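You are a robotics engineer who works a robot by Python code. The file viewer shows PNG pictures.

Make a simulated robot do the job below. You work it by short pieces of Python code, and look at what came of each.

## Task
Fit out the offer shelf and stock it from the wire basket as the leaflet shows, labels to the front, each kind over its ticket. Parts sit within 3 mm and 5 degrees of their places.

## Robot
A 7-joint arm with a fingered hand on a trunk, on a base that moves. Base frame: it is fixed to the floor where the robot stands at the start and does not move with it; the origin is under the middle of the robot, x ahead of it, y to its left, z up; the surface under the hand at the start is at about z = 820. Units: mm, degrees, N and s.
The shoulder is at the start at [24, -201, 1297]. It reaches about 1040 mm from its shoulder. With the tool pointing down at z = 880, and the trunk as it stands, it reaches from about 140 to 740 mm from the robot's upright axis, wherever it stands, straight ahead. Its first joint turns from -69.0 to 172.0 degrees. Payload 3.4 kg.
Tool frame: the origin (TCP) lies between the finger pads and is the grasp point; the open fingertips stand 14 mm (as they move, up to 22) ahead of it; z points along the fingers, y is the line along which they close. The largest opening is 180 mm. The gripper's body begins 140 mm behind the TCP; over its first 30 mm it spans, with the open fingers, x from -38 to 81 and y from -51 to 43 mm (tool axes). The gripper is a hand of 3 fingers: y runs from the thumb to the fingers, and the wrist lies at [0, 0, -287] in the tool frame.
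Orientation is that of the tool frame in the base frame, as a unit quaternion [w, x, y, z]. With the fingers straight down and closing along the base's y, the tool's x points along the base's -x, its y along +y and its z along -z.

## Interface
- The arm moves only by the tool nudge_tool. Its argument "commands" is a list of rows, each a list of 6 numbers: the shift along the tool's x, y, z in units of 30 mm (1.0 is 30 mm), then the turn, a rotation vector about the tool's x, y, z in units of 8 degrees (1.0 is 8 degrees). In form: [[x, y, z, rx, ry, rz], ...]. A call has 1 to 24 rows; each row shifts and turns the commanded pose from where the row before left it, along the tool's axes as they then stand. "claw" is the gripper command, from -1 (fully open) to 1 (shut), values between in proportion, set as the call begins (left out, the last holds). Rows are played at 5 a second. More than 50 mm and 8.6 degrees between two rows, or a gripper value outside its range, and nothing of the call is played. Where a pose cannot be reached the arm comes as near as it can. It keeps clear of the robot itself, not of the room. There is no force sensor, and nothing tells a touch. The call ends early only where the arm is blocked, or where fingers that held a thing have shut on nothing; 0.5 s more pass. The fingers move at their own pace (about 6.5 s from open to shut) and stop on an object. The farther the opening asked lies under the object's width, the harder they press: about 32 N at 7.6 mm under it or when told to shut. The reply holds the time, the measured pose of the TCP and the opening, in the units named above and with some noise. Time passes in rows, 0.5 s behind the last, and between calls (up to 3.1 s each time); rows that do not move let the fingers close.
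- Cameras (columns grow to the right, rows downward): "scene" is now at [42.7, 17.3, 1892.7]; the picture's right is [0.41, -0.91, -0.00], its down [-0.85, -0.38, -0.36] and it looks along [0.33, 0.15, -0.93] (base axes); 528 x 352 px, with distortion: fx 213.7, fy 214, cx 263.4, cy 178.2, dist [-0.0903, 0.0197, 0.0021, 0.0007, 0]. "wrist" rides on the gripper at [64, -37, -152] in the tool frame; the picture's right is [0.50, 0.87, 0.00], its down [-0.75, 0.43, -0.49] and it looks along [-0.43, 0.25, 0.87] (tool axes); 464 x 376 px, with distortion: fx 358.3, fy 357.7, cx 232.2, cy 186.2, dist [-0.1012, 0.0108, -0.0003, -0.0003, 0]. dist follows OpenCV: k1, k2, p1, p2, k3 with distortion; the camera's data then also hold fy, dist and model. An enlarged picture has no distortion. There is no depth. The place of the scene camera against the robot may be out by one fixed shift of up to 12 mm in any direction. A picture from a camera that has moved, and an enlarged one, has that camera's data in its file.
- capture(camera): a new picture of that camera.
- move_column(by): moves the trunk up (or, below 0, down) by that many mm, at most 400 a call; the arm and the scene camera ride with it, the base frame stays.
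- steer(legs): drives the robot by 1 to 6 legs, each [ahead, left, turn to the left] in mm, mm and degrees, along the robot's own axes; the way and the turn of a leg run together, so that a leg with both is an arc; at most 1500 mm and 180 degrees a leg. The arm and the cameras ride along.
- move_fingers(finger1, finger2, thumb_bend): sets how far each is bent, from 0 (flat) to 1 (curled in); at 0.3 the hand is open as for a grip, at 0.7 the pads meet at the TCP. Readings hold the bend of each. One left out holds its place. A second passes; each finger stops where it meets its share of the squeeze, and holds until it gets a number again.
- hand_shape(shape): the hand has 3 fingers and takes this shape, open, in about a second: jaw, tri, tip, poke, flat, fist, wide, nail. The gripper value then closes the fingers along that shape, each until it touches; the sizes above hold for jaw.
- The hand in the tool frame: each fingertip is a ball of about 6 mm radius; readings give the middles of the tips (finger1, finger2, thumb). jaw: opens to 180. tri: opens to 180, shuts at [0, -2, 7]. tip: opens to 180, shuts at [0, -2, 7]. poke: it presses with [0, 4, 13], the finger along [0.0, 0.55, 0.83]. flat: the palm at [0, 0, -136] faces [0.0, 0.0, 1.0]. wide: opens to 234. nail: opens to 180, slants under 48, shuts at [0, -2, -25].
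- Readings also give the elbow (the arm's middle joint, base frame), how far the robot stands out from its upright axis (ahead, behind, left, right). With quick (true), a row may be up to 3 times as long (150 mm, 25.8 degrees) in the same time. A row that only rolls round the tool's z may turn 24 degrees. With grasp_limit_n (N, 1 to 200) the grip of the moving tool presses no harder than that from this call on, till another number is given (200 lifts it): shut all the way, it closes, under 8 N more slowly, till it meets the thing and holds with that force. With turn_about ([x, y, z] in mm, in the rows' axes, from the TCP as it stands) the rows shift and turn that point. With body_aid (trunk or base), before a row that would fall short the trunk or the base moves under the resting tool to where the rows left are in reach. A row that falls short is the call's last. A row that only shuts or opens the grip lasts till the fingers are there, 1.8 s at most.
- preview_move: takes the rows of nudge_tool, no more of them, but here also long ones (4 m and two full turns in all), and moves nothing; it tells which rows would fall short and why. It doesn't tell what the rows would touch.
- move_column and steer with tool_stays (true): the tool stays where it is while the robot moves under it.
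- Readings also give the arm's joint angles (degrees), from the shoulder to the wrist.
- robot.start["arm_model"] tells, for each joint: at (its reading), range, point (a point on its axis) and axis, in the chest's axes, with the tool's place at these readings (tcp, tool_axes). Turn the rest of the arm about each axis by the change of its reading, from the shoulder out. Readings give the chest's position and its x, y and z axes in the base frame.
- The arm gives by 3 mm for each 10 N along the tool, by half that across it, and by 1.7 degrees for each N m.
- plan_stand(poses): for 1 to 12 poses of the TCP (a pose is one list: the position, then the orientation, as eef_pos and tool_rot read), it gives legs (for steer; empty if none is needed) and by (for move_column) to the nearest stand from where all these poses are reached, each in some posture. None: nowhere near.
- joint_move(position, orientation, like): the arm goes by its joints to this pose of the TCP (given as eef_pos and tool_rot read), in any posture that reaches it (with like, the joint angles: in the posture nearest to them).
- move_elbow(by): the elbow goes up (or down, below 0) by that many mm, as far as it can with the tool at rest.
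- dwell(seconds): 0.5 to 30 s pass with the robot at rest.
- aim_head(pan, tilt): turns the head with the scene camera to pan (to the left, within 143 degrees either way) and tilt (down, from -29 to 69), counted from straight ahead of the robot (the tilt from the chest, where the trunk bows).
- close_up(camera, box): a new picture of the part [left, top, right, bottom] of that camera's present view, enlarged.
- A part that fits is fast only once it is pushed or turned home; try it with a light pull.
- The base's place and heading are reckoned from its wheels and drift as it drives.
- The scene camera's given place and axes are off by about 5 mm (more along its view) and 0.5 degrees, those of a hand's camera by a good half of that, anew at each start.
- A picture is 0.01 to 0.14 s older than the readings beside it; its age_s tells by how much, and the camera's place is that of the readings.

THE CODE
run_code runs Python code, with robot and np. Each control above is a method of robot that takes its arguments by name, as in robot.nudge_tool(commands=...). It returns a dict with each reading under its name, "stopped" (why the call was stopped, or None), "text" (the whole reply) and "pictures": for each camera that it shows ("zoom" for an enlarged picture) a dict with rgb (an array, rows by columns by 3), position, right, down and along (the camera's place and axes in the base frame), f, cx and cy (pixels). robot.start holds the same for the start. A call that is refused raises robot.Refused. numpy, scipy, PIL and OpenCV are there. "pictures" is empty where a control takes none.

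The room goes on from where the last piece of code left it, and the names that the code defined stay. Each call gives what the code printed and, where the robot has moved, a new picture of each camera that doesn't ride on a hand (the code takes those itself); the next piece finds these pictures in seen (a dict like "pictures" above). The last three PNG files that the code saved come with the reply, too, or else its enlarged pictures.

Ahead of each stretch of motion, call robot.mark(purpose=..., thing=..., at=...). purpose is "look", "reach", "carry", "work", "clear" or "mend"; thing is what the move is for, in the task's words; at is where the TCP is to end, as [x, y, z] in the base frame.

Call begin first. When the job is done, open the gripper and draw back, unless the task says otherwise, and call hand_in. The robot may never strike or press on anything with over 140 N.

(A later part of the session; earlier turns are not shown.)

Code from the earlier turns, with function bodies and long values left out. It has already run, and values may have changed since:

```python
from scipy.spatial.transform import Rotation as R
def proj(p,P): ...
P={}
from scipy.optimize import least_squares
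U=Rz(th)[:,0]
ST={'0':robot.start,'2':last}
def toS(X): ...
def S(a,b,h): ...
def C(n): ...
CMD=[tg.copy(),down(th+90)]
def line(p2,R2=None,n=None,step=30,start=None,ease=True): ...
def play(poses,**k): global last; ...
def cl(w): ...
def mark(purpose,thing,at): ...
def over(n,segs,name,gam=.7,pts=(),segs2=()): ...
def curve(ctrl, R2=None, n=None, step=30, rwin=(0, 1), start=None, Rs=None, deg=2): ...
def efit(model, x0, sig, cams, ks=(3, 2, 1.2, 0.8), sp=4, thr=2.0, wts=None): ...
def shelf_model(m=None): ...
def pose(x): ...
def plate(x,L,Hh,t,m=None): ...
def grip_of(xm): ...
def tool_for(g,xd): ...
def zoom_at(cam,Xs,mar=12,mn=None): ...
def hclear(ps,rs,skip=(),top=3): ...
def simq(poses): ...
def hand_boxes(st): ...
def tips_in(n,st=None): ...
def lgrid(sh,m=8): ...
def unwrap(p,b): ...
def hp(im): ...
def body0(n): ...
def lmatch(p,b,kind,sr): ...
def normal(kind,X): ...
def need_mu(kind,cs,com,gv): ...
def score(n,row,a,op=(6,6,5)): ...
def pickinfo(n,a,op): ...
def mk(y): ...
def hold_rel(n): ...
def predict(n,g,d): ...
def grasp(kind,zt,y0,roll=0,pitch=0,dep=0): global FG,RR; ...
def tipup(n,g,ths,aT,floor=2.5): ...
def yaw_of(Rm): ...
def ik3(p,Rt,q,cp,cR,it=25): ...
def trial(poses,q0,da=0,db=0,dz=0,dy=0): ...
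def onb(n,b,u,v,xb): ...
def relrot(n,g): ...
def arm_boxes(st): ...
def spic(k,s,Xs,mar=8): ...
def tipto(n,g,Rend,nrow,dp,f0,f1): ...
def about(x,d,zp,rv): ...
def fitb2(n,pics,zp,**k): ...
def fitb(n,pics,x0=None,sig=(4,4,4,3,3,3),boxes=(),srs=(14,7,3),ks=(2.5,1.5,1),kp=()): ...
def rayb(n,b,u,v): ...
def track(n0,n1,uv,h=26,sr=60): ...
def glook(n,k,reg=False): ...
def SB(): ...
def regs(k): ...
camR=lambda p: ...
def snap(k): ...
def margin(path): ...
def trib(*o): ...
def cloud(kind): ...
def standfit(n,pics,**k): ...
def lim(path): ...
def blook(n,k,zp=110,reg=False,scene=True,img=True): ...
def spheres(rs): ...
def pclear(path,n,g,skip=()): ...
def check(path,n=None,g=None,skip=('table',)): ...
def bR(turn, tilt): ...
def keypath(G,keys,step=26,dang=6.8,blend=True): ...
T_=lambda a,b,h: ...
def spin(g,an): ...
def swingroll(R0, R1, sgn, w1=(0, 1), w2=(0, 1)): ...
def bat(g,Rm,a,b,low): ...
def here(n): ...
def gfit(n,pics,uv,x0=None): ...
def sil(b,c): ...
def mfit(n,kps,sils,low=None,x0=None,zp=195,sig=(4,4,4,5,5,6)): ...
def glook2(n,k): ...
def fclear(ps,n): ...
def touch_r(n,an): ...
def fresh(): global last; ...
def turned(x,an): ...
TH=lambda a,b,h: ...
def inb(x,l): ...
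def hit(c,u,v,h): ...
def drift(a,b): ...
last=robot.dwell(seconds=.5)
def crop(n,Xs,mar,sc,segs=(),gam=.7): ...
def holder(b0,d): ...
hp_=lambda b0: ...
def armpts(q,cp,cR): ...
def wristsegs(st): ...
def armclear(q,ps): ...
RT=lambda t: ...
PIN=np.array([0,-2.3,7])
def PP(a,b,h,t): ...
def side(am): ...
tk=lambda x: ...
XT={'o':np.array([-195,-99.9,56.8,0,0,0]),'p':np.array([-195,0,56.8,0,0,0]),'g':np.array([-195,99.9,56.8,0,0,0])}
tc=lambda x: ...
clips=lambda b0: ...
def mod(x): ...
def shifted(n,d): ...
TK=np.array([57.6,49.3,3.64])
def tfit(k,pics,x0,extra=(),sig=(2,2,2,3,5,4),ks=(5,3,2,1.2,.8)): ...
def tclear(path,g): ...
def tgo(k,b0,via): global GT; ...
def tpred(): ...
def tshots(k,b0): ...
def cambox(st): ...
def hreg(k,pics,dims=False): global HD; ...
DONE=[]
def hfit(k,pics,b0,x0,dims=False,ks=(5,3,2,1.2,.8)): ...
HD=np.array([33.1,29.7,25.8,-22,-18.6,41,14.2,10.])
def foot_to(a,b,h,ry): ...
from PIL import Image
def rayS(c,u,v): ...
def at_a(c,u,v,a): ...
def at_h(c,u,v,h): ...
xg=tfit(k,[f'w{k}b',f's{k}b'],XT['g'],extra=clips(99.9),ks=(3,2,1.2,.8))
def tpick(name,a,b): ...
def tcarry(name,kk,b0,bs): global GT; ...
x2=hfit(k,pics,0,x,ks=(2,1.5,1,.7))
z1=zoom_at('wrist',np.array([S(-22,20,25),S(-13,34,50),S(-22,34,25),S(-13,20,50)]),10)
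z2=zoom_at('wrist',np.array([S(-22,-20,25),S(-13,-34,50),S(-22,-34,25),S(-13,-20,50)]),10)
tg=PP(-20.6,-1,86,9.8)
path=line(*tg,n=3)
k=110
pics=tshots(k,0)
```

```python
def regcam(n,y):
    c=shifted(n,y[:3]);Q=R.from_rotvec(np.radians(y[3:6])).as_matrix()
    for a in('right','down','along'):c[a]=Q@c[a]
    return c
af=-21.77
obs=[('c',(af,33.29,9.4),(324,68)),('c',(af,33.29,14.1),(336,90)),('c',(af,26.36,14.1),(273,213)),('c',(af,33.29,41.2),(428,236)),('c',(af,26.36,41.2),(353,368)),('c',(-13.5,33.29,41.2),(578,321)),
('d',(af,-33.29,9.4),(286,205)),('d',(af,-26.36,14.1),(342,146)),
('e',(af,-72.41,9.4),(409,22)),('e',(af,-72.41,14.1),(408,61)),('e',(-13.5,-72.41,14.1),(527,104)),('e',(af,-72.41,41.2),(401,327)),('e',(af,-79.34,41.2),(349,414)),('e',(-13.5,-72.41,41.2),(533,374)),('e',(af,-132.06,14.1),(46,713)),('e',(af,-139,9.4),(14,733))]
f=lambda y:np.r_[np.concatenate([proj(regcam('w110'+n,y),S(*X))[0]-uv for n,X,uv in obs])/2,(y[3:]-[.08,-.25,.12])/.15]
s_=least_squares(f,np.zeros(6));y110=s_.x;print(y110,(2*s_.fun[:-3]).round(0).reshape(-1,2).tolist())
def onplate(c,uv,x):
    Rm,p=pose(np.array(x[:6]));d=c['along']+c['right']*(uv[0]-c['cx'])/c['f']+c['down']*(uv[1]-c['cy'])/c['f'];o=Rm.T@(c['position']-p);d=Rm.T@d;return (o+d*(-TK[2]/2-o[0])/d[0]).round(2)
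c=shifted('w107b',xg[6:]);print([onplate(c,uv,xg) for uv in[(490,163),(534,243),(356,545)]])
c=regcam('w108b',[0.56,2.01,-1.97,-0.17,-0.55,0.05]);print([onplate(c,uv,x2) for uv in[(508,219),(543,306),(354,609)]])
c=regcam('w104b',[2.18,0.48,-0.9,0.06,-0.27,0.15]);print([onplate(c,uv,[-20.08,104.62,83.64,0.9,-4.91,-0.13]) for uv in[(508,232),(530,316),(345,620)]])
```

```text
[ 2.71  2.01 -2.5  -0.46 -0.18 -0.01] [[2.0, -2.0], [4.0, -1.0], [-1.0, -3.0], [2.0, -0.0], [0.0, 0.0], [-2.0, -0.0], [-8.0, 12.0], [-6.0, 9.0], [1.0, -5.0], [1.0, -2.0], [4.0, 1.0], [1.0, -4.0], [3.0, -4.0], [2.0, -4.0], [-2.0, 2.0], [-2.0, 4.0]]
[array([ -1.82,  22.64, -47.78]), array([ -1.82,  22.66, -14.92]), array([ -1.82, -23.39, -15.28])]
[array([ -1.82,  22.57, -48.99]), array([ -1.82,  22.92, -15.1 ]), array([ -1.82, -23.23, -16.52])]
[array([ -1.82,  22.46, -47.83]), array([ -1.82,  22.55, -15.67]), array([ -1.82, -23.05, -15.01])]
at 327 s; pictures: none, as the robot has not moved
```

```python
LB=np.array([22.9,15.1,47.3])
def tkl(x,lb=None,t=None):
    lb=LB if lb is None else lb;T=TK if t is None else t;E,B=plate(np.array(x[:6],float),*T);Rm,p=B[0][:2];f=lambda b,h:Rm@[-T[2]/2-.05,b,-h]+p;w,t_,b_=lb
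    return E+[(f(w,t_),f(-w,t_)),(f(w,b_),f(-w,b_)),(f(w,t_),f(w,b_)),(f(-w,t_),f(-w,b_))],B
hb=hand_boxes(ST['107'])+clips(99.9)
def mod(y):E,B=tkl(np.r_[y[:2],56.7,y[2:5]],LB+y[8:11]);return E,B+hb
y=efit(mod,np.r_[xg[:2],xg[3:],0,0,0],[1,1,1,2,1,1.2,1.2,1.2,1,1,1],lambda y:[shifted('w107b',y[5:8]),C('s107b')],ks=(1,.7,.5),sp=1.5);LB=LB+y[8:];print(LB)
HD[0]=32.95;HD[1]=29.55;HD[2]=26.05
def lfit(k,cs,x0,b0,ks=(1.2,.8,.6,.4),sig=(2,2,2,2,5,3),show_=True):
    hb=hand_boxes(ST[str(k)])+shelf_model()[1]+holder(b0,HD)[1]
    def mod(x):E,B=tkl(x);return E,B+hb
    x=efit(mod,x0,sig,lambda x:cs,ks=ks,sp=1.5)
    for c,f in zip(cs,('a.png','b.png')):
        if show_:over(c,tkl(x)[0],f,segs2=holder(b0,HD)[0])
    Rm,p=pose(x);print('bottom corners',[toS(p+Rm@[0,s*TK[0]/2,-TK[1]]).round(1) for s in(1,-1)]);return x
def lpnp(c,uvs,x0):
    def f(x):
        Rm,p=pose(x);w,t_,b_=LB
        return np.r_[(proj(c,np.array([p+Rm@[-1.85,b,-h] for b,h in((w,b_),(w,t_),(-w,t_))]))-uvs).ravel()/1.5,(x-x0)/[3,3,3,1,5,1]]
    return least_squares(f,np.array(x0,float)).x
obs=[(n,(X[0],(lambda b,b0:b0+np.sign(b-b0)*(abs(b-b0)-.33))(X[1],0 if n!='e' else -105.7),X[2]),uv) for n,X,uv in obs]
f=lambda y:np.r_[np.concatenate([proj(regcam('w110'+n,y),S(*X))[0]-uv for n,X,uv in obs])/2,(y[3:]-[.08,-.25,.12])/.15]
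s_=least_squares(f,np.zeros(6));y110=s_.x;print(y110,(2*s_.fun[:-3]).round(0).reshape(-1,2).tolist())
def scam(k):c=shifted(f's{k}b',[.6,.12,-.5]);c['occ']=list(c.get('occ',[]))+cambox(ST[str(k)]);return c
c=regcam('w110b',y110);x0=lpnp(c,np.array([(511,221),(553,309),(370,611)]),[-19,0,95,0,-2,0]);print(x0)
x=lfit(110,[c,scam(110)],x0,0);xw=lfit(110,[c],x0,0,show_=False);xs=lfit(110,[scam(110)],x,0,show_=False)
```

```text
n [155, 132] med px 0.52 x [-195.16   99.52   -0.36   -0.7    -0.06    0.44   -0.54    1.2    -0.26    0.01    1.03] sd [0.06 0.15 0.2  0.17 0.15 0.24 0.18 0.62 0.08 0.25 0.59]
[22.64 15.11 48.33]
[ 2.51  1.04 -2.29 -0.27 -0.2   0.03] [[1.0, 0.0], [3.0, 0.0], [-2.0, -2.0], [2.0, -0.0], [0.0, -0.0], [-2.0, -0.0], [-4.0, 4.0], [-2.0, 2.0], [-0.0, -2.0], [-0.0, 0.0], [2.0, 3.0], [0.0, -2.0], [2.0, -2.0], [1.0, -2.0], [-1.0, -0.0], [-1.0, 2.0]]
[-18.7    0.5   95.92  -0.67  -1.76   0.42]
  n [137, 94] med px 0.5 x [-18.24   0.21  95.26  -0.41  -1.7    1.12] sd [0.15 0.13 0.41 0.18 0.13 0.13]
bottom corners [array([-17.3,  28.7,  45.8]), array([-16.2, -28.9,  46.2])]
  n [136] med px 0.5 x [-18.08   0.08  94.66  -0.35  -1.62   1.  ] sd [0.35 0.27 1.07 0.19 0.15 0.29]
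bottom corners [array([-17.2,  28.6,  45.2]), array([-16.2, -29. ,  45.6])]
  n [93] med px 0.49 x [-18.11   0.07  95.55  -1.28  -2.07   0.67] sd [1.09 1.13 1.84 1.47 1.32 1.3 ]
bottom corners [array([-16.6,  27.8,  45.6]), array([-16. , -29.8,  46.9])]
at 327 s; pictures: a.png, b.png
```

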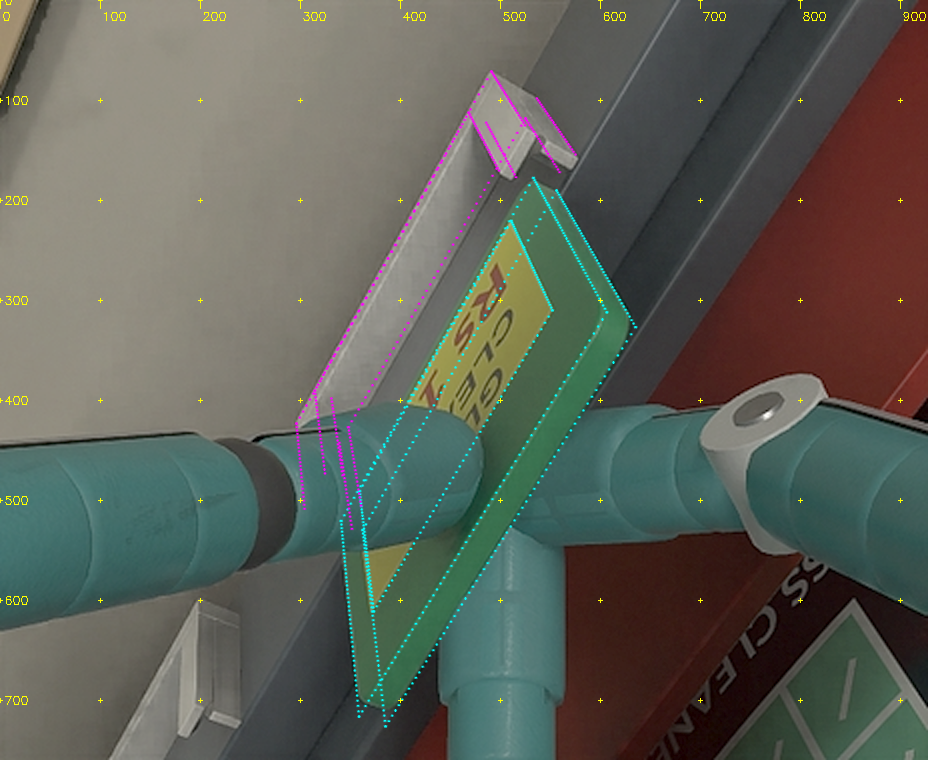

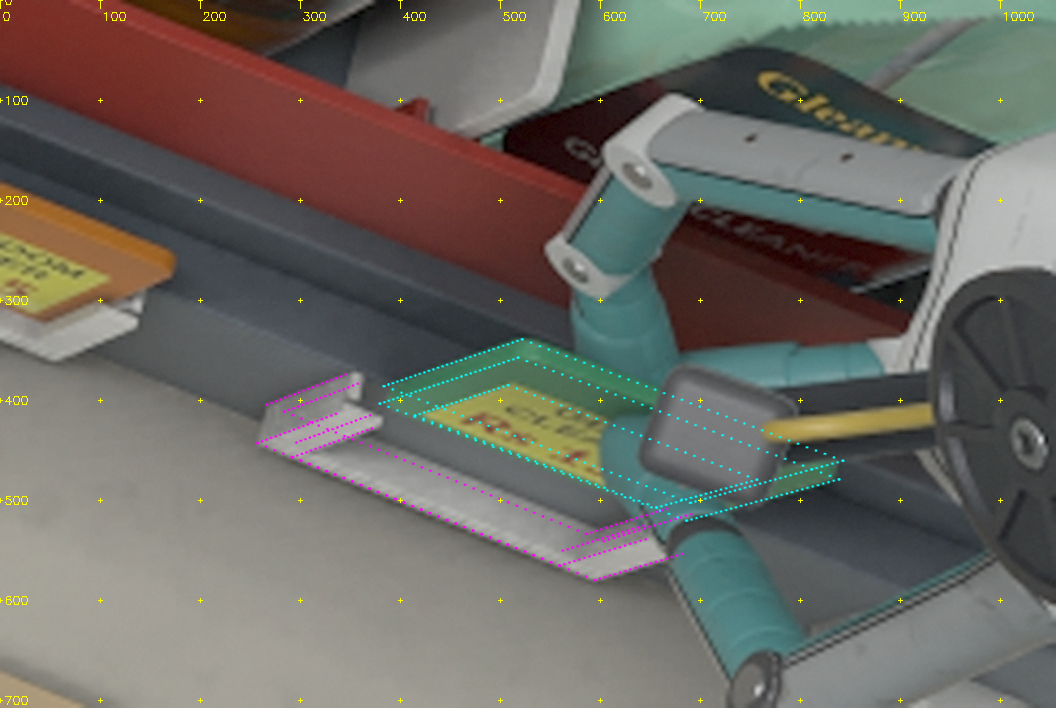

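```python
cc=regcam('w110c',y110);cd=regcam('w110d',y110)
for h in (42,44,46):print(h,[at_h(cc,*uv,h) for uv in[(216,757),(415,420)]],[at_h(cd,*uv,h) for uv in[(590,150),(678,0)]])
def hfitH(k,cs,x0,extra):
    hb=hand_boxes(ST[str(k)])+extra
    def mod(y):E,B=tkl(y[:6],LB+[0,y[7],y[8]],TK+[0,y[6],0]);return E,B+hb
    y=efit(mod,np.r_[x0[:6],4,0,0],[1,1,2,1,3,1,3,1,2],lambda y:cs,ks=(.6,.5,.4),sp=1.2);return y,mod(y)[0]
y,E=hfitH(110,[c,scam(110),cc,cd],x,shelf_model()[1]+holder(0,HD)[1]);over(c,E,'a.png');over(scam(110),E,'b.png')
Rm,p=pose(y[:6]);print([toS(p+Rm@[0,s*TK[0]/2,-TK[1]-y[6]]).round(1) for s in(1,-1)])
c7=shifted('w107b',[.44,-.54,1.2]);y7,E=hfitH(107,[c7,C('s107b')],xg,clips(99.9));over(c7,E,'c.png')
```

```text
42 [array([-18.17,   6.55,  42.  ]), array([-18.12,  25.47,  42.  ])] [array([-17.8,  -9.4,  42. ]), array([-17.81,  -0.32,  42.  ])]
44 [array([-18.81,   7.12,  44.  ]), array([-18.76,  25.84,  44.  ])] [array([-18.45,  -8.66,  44.  ]), array([-18.46,   0.33,  44.  ])]
46 [array([-19.44,   7.69,  46.  ]), array([-19.4 ,  26.22,  46.  ])] [array([-19.09,  -7.92,  46.  ]), array([-19.1 ,   0.97,  46.  ])]
  n [161, 124, 125, 1] med px 0.5 x [-17.91   0.07  94.21  -0.19  -1.09   0.9    0.67  -0.19  -1.21] sd [0.16 0.1  0.49 0.2  0.32 0.09 0.85 0.41 0.81]
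[array([-17.4,  28.7,  44.2]), array([-16.5, -28.9,  44.4])]
  n [203, 172] med px 0.5 x [-195.1    99.52   56.54   -0.37   -0.56   -0.06    1.5    -0.1    -0.22] sd [0.12 0.1  0.35 0.2  0.24 0.12 0.71 0.25 0.72]
at 327 s; pictures: a.png, b.png, c.png
```

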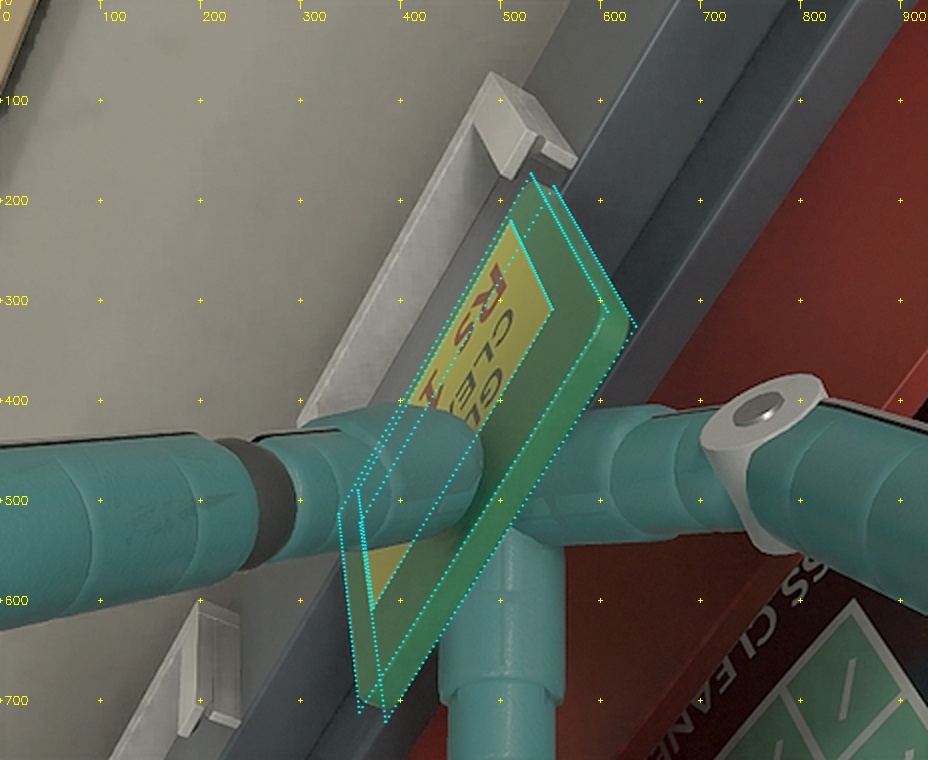

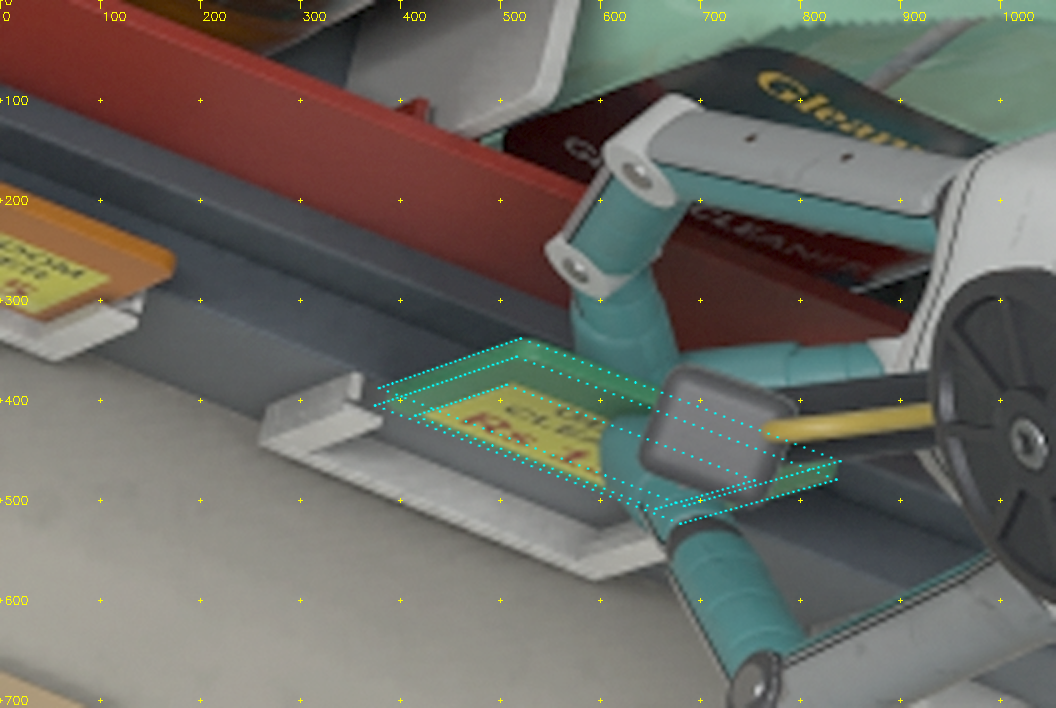

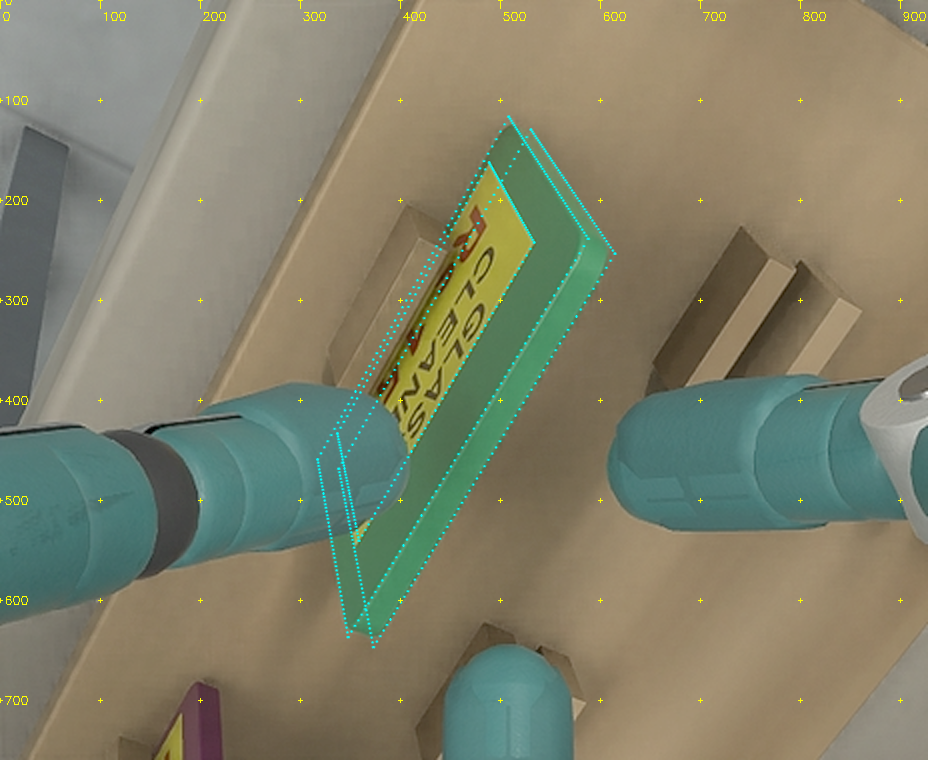

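```python
TK[1]=50.2;LB[:]=[22.64,15,47.3];x=y[:6].copy();XT['g']=x;GT=grip_of(x)
def foot_to2(a,b,h,ry,rz=0):
    Rm,_=pose(np.array([0,0,0,0,ry,rz*1.]));return tool_for(GT,np.r_[toS(S(a,b,h)+Rm[:,2]*TK[1]),0,ry,rz])
p1_=foot_to2(-16.4,0,43,-2.5,.3);p2_=foot_to2(-16.3,0,36,-3,.3)
path=line(*p1_,n=1)+line(*p2_,n=3,start=p1_)
print([toS(p[0]+p[1]@PIN).round(1) for p in path],hclear((p2_[0]+2.8*U,p2_[1]),None))
if check(path):play(path)
def hreg2(k,pics,b0,y0):
    st=ST[str(k)];Rm,p=pose(tpred());oc=hand_boxes(st)+[(Rm,p,(-5,-30,-52),(8,30,3))]+[b for kk in DONE for b in tk(XT[kk])[1]]+shelf_model()[1];E=[]
    for b in(105.7,0,-105.7):e,B=holder(b,HD);E+=e;oc+=B
    E+=[e for e in shelf_model()[0] if max(toS(e[0])[0],toS(e[1])[0])<-5]
    def cams(y):
        out=[]
        for n in(pics[0],f'w{k}a'):out.append(regcam(n,y))
        return out
    return efit(lambda y:(E,oc),y0,[1.5,1.5,1,.08,.08,.08],cams,ks=(3,2,1.2,.8,.6),sp=2)
def err_now():return toS(np.array(last['eef_pos']))-toS(CMD[0])
k=111;pics=tshots(k,0);y0=y110.copy();y0[:3]+=np.array([.45,.31,-.94])-err_now();yk=hreg2(k,pics,0,y0)
x=lfit(k,[regcam(pics[0],yk),scam(k)],tpred(),0);print(tpred())
z1=zoom_at('wrist',np.array([S(-22,20,25),S(-13,34,50),S(-22,34,25),S(-13,20,50)]),10);Image.fromarray(z1['rgb']).save('c.png')
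```

```text
[array([-21.1,  -1. ,  84.9]), array([-21.2,  -1. ,  82.8]), array([-21.3,  -1. ,  79.9]), array([-21.4,  -1. ,  77.8])] [(2.8, 'rail', 'f11'), (12.5, 'divR', 'f21'), (14.0, 'divL', 'f11')]
rows 4 lim (np.float64(2.9), np.float64(1.5)) preview True joints (np.float64(0.0), array([104.,  70.,  49.,  43.,  94.,  65., 140.])) (5.5, 'rail', 'f11')
t 328.4 stopped None pos [ 652.2 -261.1  905.6] S [-20.54   0.42  84.35] err [-0.16  1.47 -0.8 ] rot err [0.29 0.26 0.32] w 5.4 bend [0.7, 0.7, 0.68] tips [[4.2, 4.3, 7.1], [-3.4, 4.5, 7.4], [-0.3, -7.7, 5.4]] q [65.3, 76.9, -98.8, 101.4, 69.5, -49.3, 32.8]
  n [183, 372] med px 0.5 x [ 2.37  1.2  -2.73 -0.31 -0.34  0.03] sd [0.35 0.26 0.35 0.07 0.09 0.03]
  n [131, 78] med px 0.48 x [-18.88   0.36  86.77   0.16  -2.97   0.57] sd [0.15 0.13 0.4  0.19 0.14 0.12]
bottom corners [array([-16.6,  29.3,  36.7]), array([-16. , -28.3,  36.6])]
[-18.93  -0.01  86.13  -0.    -3.     0.3 ]
at 328 s; pictures: scene, a.png, b.png, c.png
```

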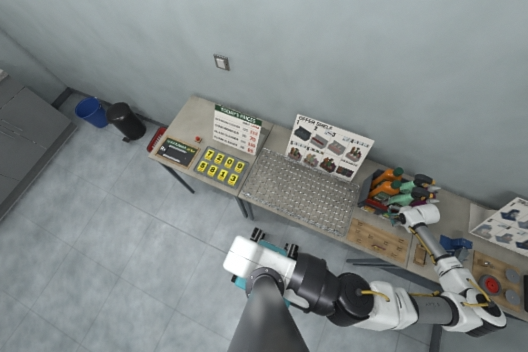

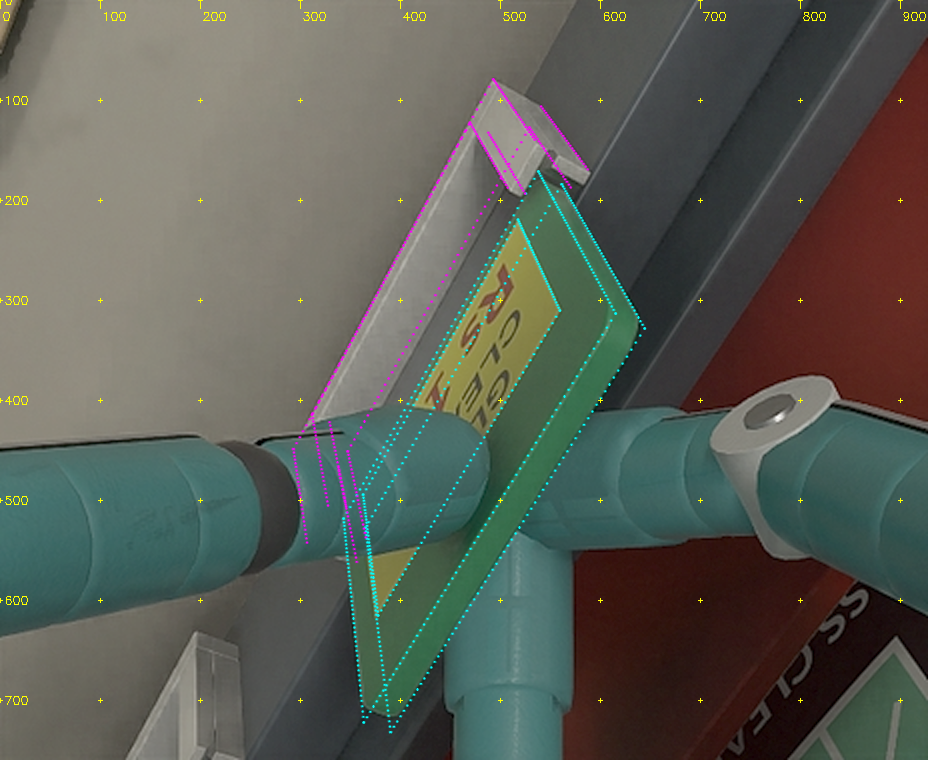

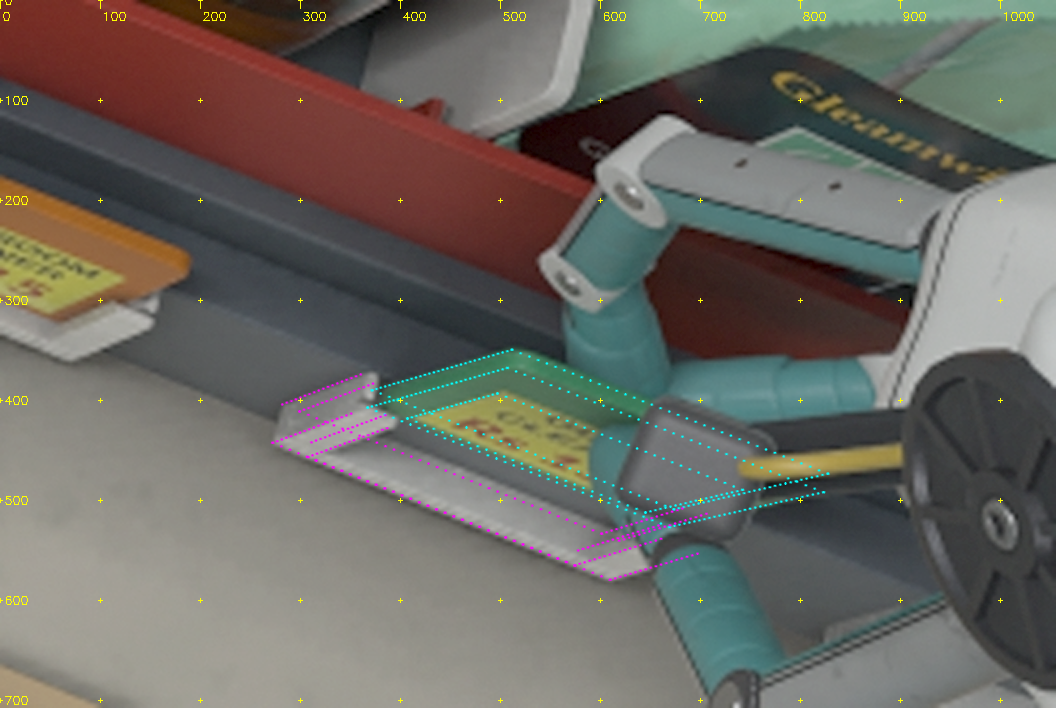

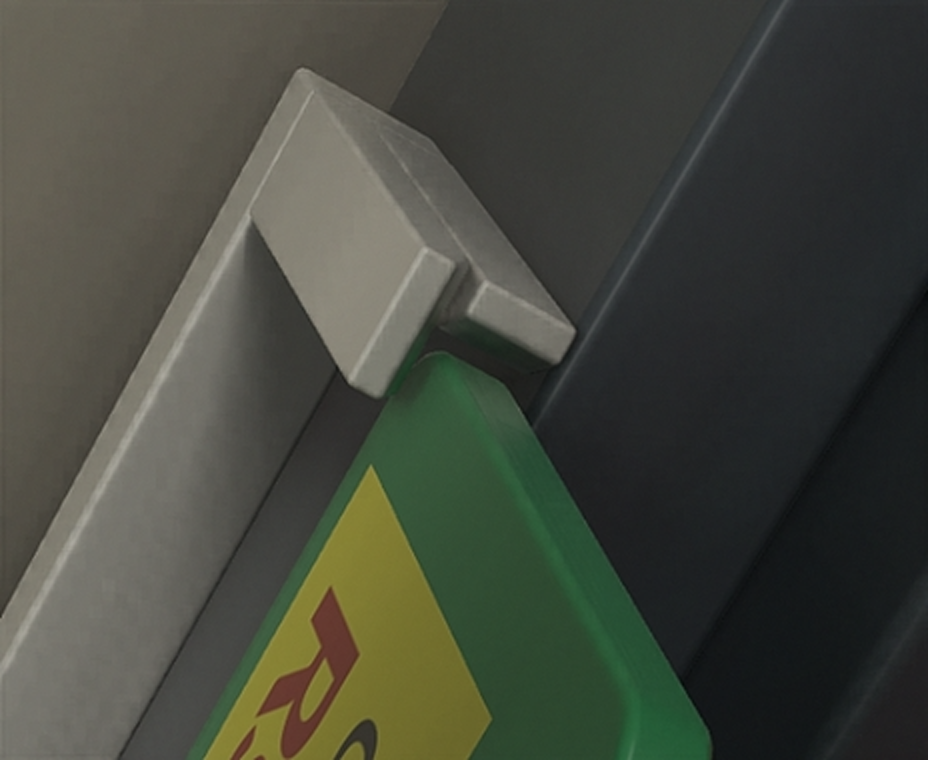

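```python
tg=PP(-20.1,-1.2,52,13.2);mark('work','green ticket',tg[0])
path=curve([PP(-20.5,-1.1,67,12.5)[0],tg[0]],tg[1],n=7)
if check(path):play(path)
k=112;GT=grip_of([-17.2,0,64.3,0,-2,0]);pics=tshots(k,0);y0=yk.copy();y0[:2]+=(np.array([-.16,1.47,0])-err_now())[:2];yk=hreg2(k,pics,0,y0)
x=lfit(k,[regcam(pics[0],yk),scam(k)],tpred(),0)
z1=zoom_at('wrist',np.array([S(-22,6,5),S(-13,34,45),S(-22,34,5),S(-13,6,45)]),6);Image.fromarray(z1['rgb']).save('c.png')
```

```text
rows 7 lim (np.float64(4.6), np.float64(0.4)) preview True joints (np.float64(0.0), array([106.,  70.,  48.,  44.,  95.,  67., 138.])) (4.7, 'rail', 'f21')
t 330.0 stopped None pos [ 654.  -261.1  881. ] S [-18.75   0.24  59.75] err [0.57 1.51 0.41] rot err [0.25 0.13 0.03] w 5.4 bend [0.7, 0.7, 0.68] tips [[4.7, 4.3, 6.2], [-4.1, 4.1, 6.4], [-0.3, -7.7, 5.4]] q [62.3, 75.8, -99.5, 99.6, 66.2, -44.6, 34.5]
  n [111, 279] med px 0.51 x [ 0.29  1.5  -3.93 -0.31 -1.16 -0.01] sd [0.51 0.24 0.33 0.07 0.15 0.04]
  n [105, 25] med px 0.92 x [-17.9   -0.31  68.39   1.72  -0.72   0.37] sd [0.4  0.27 0.75 0.3  0.25 0.31]
bottom corners [array([-17.5,  30. ,  19.1]), array([-17.1, -27.6,  17.4])]
at 330 s; pictures: scene, a.png, b.png, c.png
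```

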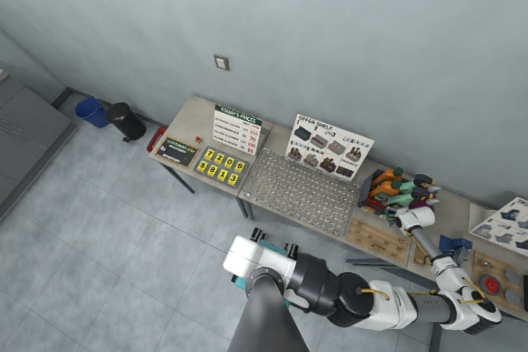

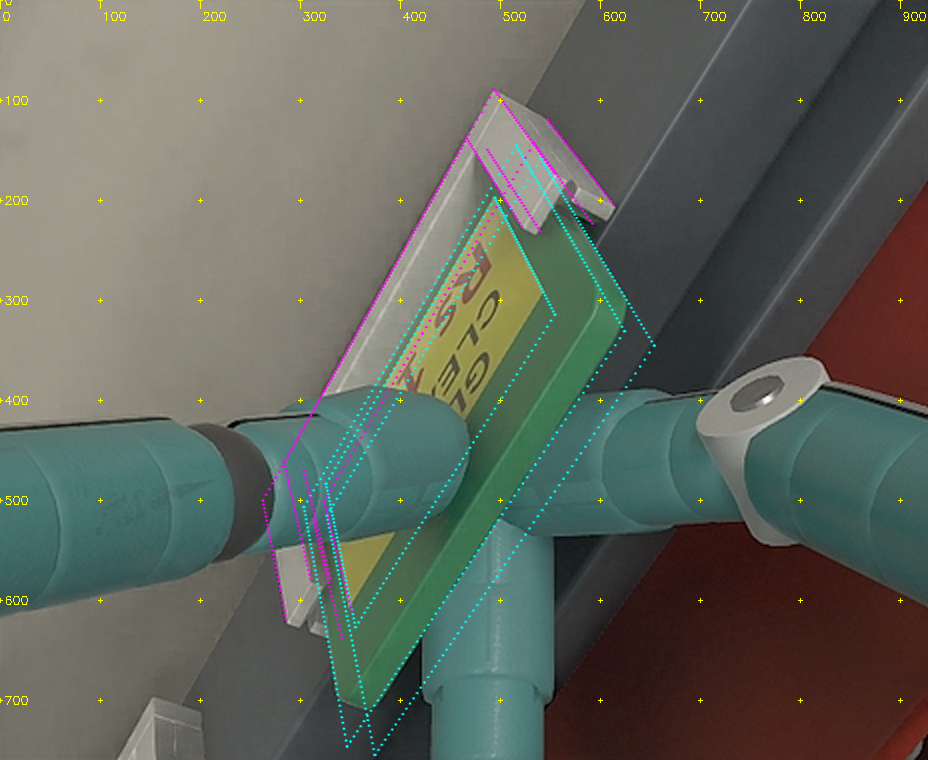

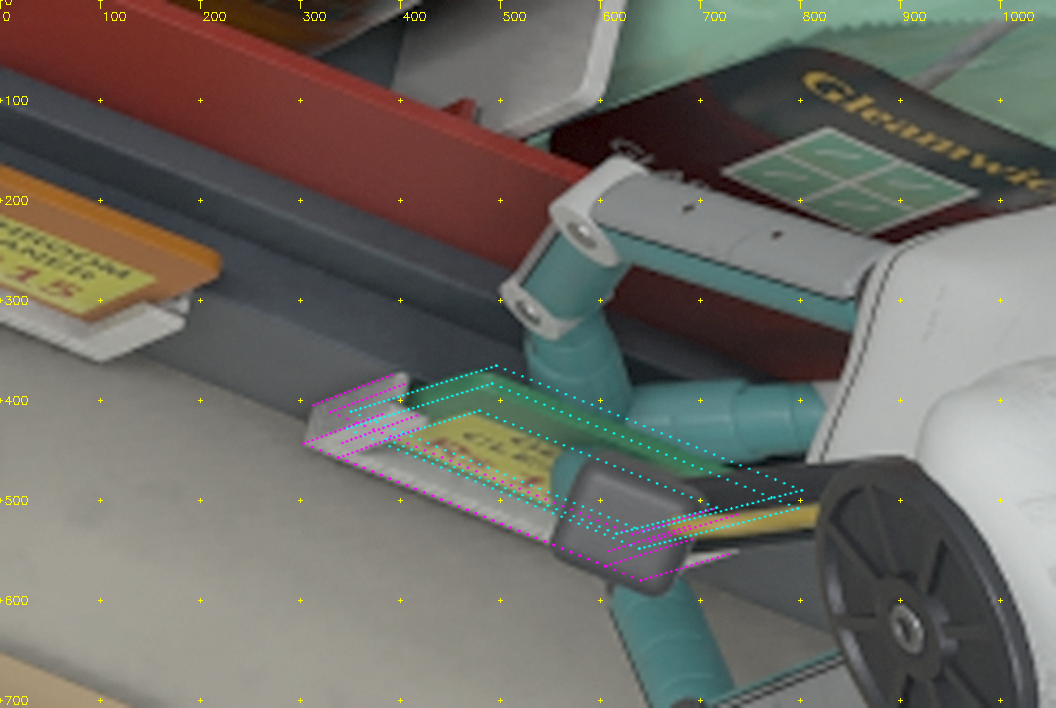

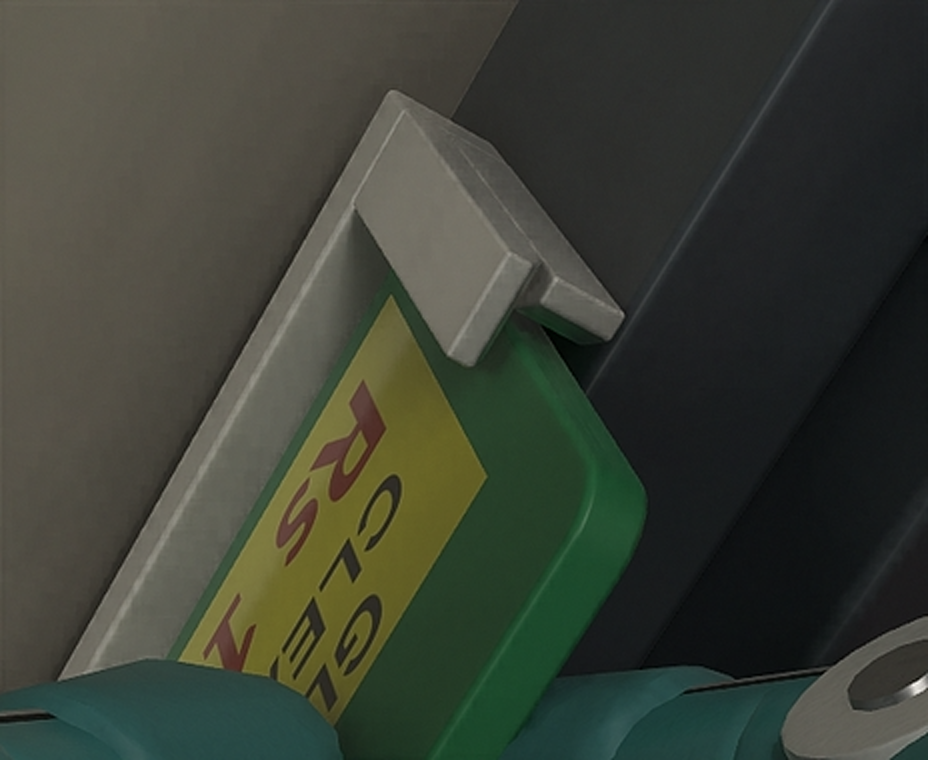

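```python
c=regcam(pics[0],yk);x0=lpnp(c,np.array([(495,198),(543,289),(348,596)]),[-17.5,0,64,0,-2,0]);x=lfit(k,[c],x0,0,ks=(.6,.4),show_=False)
def tleave(name,a,b,t):
    rel=PP(a,b,55,t+1.3);up_=PP(a+.3,b,76,t+.5);mark('clear',name,up_[0])
    play(line(*rel,n=2)+[rel],claw=cl(14))
    return last['width']>9 and up_
if x[2]<65.8:
    up_=tleave('green ticket',-20.6,-1.2,13.2)
    if up_:
        play(line(*up_,n=2));XT['g']=np.array([-16,0,64.3,0,0,0.]);DONE.append('g')
        pre=PP(-197.2,.3,76,12);mark('reach','purple ticket',PP(-197.2,.3,48.7,12)[0])
        path=curve([PP(-20.3,-1,98,13)[0],PP(-197.2,.3,104,12)[0],pre[0]],pre[1],step=30)
        print(min(hclear(p,[20.3]*3,top=1)[0] for p in path))
        if check(path):play(path,claw=cl(26))
        k=113;snap(k);X=np.r_[tc(XT['o']),hp_(105.7),tc(XT['g']),hp_(0)];spic(k,'o',X,2)
        Xp=tc(XT['p']);P[f'w{k}b']=zoom_at('wrist',Xp,25);P[f'w{k}b']['occ']=hand_boxes(ST[str(k)]);spic(k,'b',Xp,3)
        xp=tfit(k,[f'w{k}b',f's{k}b'],XT['p'],extra=clips(0),ks=(3,2,1.2,.8))
        over(f's{k}o',tk(XT['o'])[0]+tk(XT['g'])[0],'c.png')
```

```text
n [100] med px 0.28 x [-17.86  -0.12  61.37  -0.47  -4.02  -0.19] sd [0.3  0.18 0.64 0.23 0.15 0.22]
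bottom corners [array([-14.2,  28.3,  11.1]), array([-14.4, -29.3,  11.5])]
t 331.2 stopped None pos [ 653.3 -261.1  881.5] S [-19.45   0.31  60.25] err [ 0.53  1.57 -2.1 ] rot err [0.34 0.29 0.06] w 15.0 bend [0.67, 0.67, 0.67] tips [[11.8, 6.9, 7.0], [-12.2, 7.2, 7.6], [0.2, -13.8, 6.5]] q [61.7, 76.6, -99.5, 100.6, 64.5, -43.2, 35.7]
t 332.1 stopped None pos [ 653.9 -261.8  904.6] S [-18.92  -0.44  83.35] err [0.73 0.83 0.  ] rot err [ 0.23  0.14 -0.05] w 14.6 bend [0.67, 0.67, 0.67] tips [[11.8, 6.9, 7.0], [-11.0, 7.2, 7.6], [0.2, -13.8, 6.5]] q [63.3, 77.9, -98.2, 102.5, 66.1, -46.6, 34.6]
(16.6, 'rail', 'f22')
rows 7 lim (np.float64(34.8), np.float64(0.4)) preview True joints (np.float64(0.0), array([107.,  49.,  43.,  21.,  97.,  68., 127.])) (18.7, 'rail', 'f22')
t 334.0 stopped None pos [ 477.9 -278.6  905.6] S [-195.72   -0.16   84.35] err [ 0.73 -0.4   1.02] rot err [ 0.32 -0.09 -0.05] w 25.9 bend [0.64, 0.64, 0.64] tips [[16.8, 9.7, 7.4], [-16.6, 9.6, 7.2], [-0.3, -18.9, 6.9]] q [58.4, 98.0, -108.2, 123.5, 49.4, -38.3, 44.5]
  n [29, 43] med px 0.5 x [-194.77   -1.09   56.19   -0.75   -0.63   -0.27   -1.18    0.76   -0.16] sd [0.45 0.75 1.65 0.45 0.27 0.37 0.49 0.52 1.1 ]
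at 334 s; pictures: scene, a.png, b.png, c.png
```

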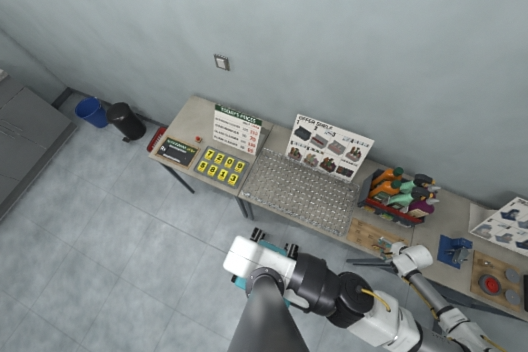

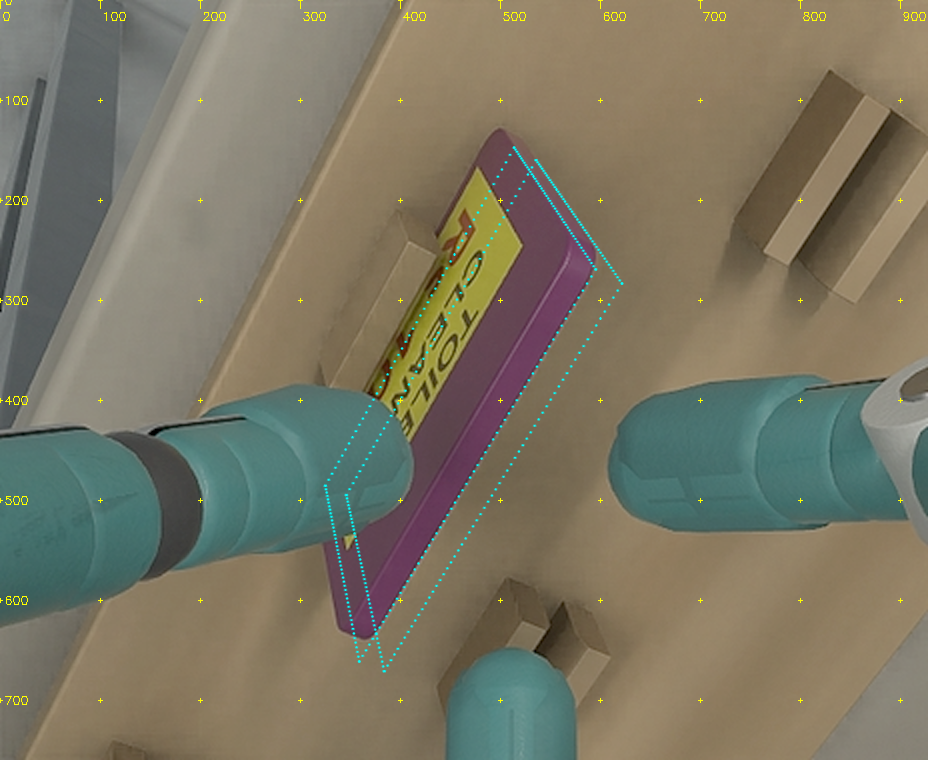

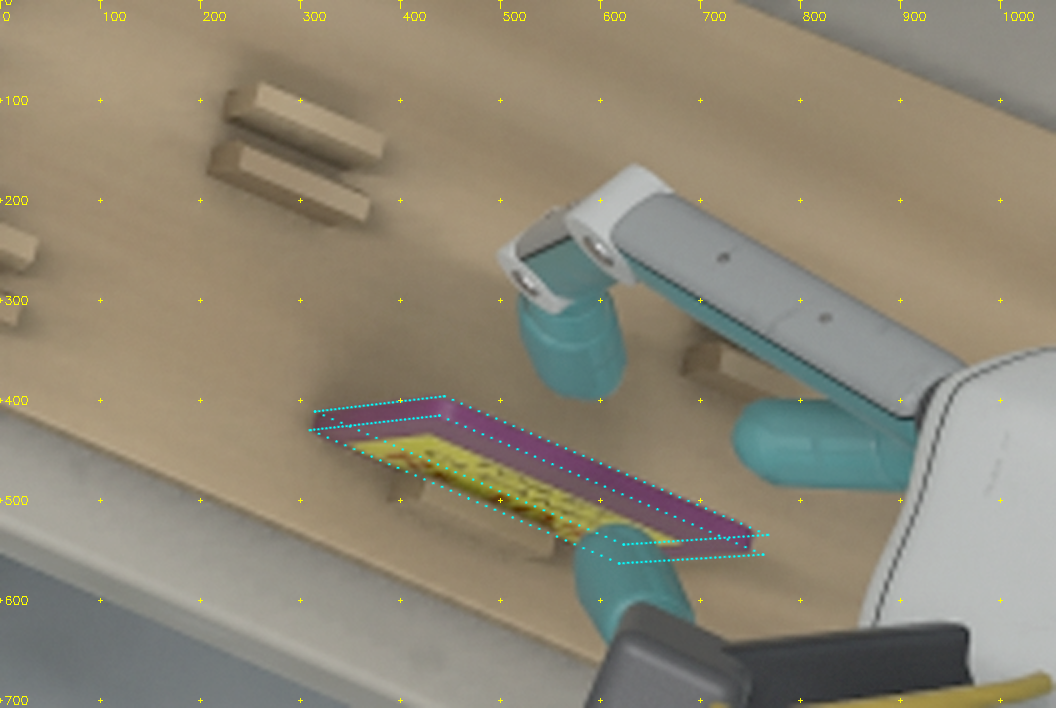

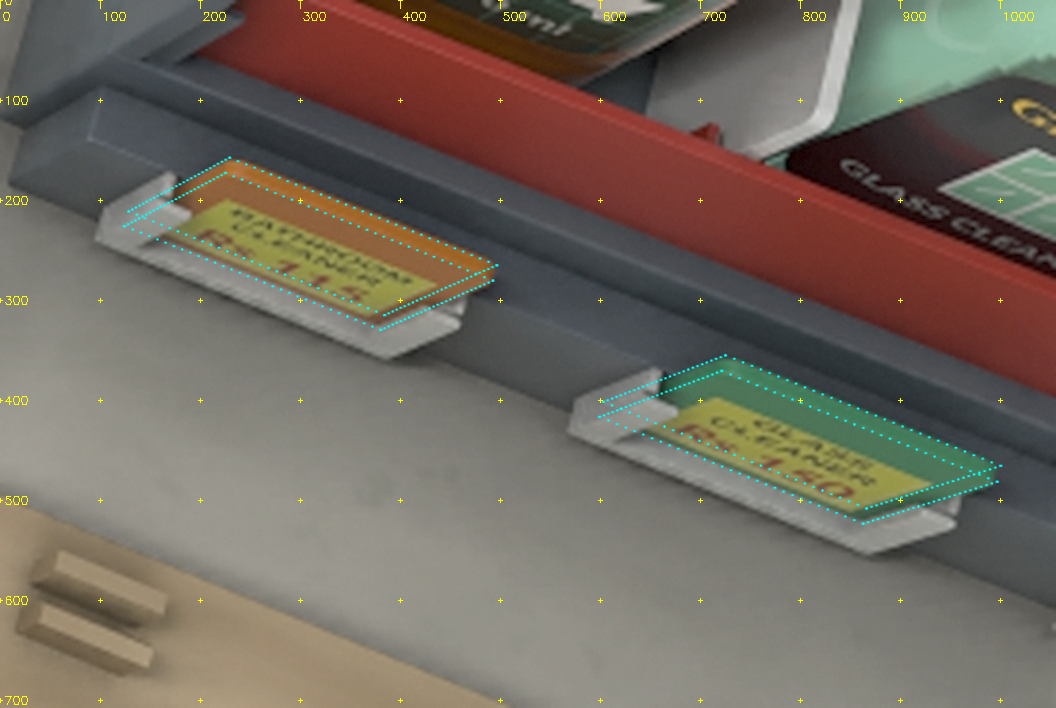

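```python
def tcarry(name,kk,b0,bs):
    global GT
    GT=grip_of(XT[kk]+[-3,0,0,0,0,0]);mark('carry',name,PP(-20,b0,55,13.5)[0])
    up_=(CMD[0]+[0,0,7],CMD[1].copy());tg=PP(-22.8,b0-1.2,89,9.5)
    path=[up_]+curve([CMD[0]+[0,0,40],PP(-110,(b0+bs)/2,106,10)[0],tg[0]+[0,0,16]-U*6,tg[0]],tg[1],step=26,start=up_)
    qs=simq(path);print(tclear(path,GT),min(armclear(q,p) for q,p in zip(qs,path)))
    if check(path):play(path)
    GT=grip_of([-20.8,b0,97.6,0,-5,0])
XT['p']=np.array([-195,-.5,56.6,0,-.6,0])
if tpick('purple ticket',-198.2,-.4) or 1.5<last['width']<6.5:
    tcarry('purple ticket','p',-105.7,0)
    k=114;pics=tshots(k,-105.7);y0=np.array([2.37,1.2,-2.73,-.31,-.3,.03]);y0[:3]+=np.array([-.16,1.47,-.8])-err_now();yk=hreg2(k,pics,-105.7,y0)
    x=lfit(k,[regcam(pics[0],yk),scam(k)],tpred(),-105.7)
```

```text
t 335.1 stopped None pos [ 477.3 -278.7  877.4] S [-196.32   -0.21   56.15] err [1.06 0.3  0.12] rot err [ 0.32 -0.1   0.03] w 21.8 bend [0.65, 0.65, 0.65] tips [[14.9, 8.5, 7.2], [-14.9, 8.4, 6.6], [0.0, -16.5, 6.8]] q [56.5, 95.0, -110.4, 120.1, 45.3, -34.9, 48.2]
t 336.5 stopped None pos [ 477.1 -278.8  877.3] S [-196.53   -0.29   56.05] err [0.86 0.2  0.02] rot err [ 0.32 -0.09 -0.05] w 5.1 bend [0.7, 0.71, 0.68] tips [[3.2, 3.2, 7.3], [-3.7, 3.7, 6.0], [0.5, -9.1, 5.5]] q [56.5, 95.1, -110.4, 120.1, 45.2, -34.8, 48.2]
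(10.4, 'bar') (201.2, 'divR', 'wrist')
rows 10 lim (np.float64(32.2), np.float64(0.4)) preview True joints (np.float64(0.0), array([107.,  50.,  38.,  22.,  80.,  62., 125.])) (9.6, 'rail', 'f22')
t 339.0 stopped None pos [ 663.6 -366.9  916.3] S [ -19.41 -105.99   95.05] err [ 2.18  1.13 -1.23] rot err [ 0.04 -0.24 -0.01] w 4.3 bend [0.7, 0.71, 0.68] tips [[3.2, 3.2, 7.3], [-2.4, 2.5, 5.6], [-0.7, -7.7, 6.2]] q [67.5, 77.2, -97.4, 86.1, 84.1, -50.9, 11.1]
  n [106, 148] med px 0.48 x [ 2.3   0.69 -7.95 -0.33 -0.4   0.11] sd [0.48 0.32 0.88 0.08 0.09 0.07]
  n [112, 135] med px 0.94 x [ -21.34 -105.22   99.     -2.16   -4.72    1.55] sd [0.15 0.17 0.42 0.26 0.16 0.13]
bottom corners [array([-17.9, -78.3,  47.9]), array([ -16.5, -135.8,   50.1])]
at 339 s; pictures: scene, a.png, b.png
```

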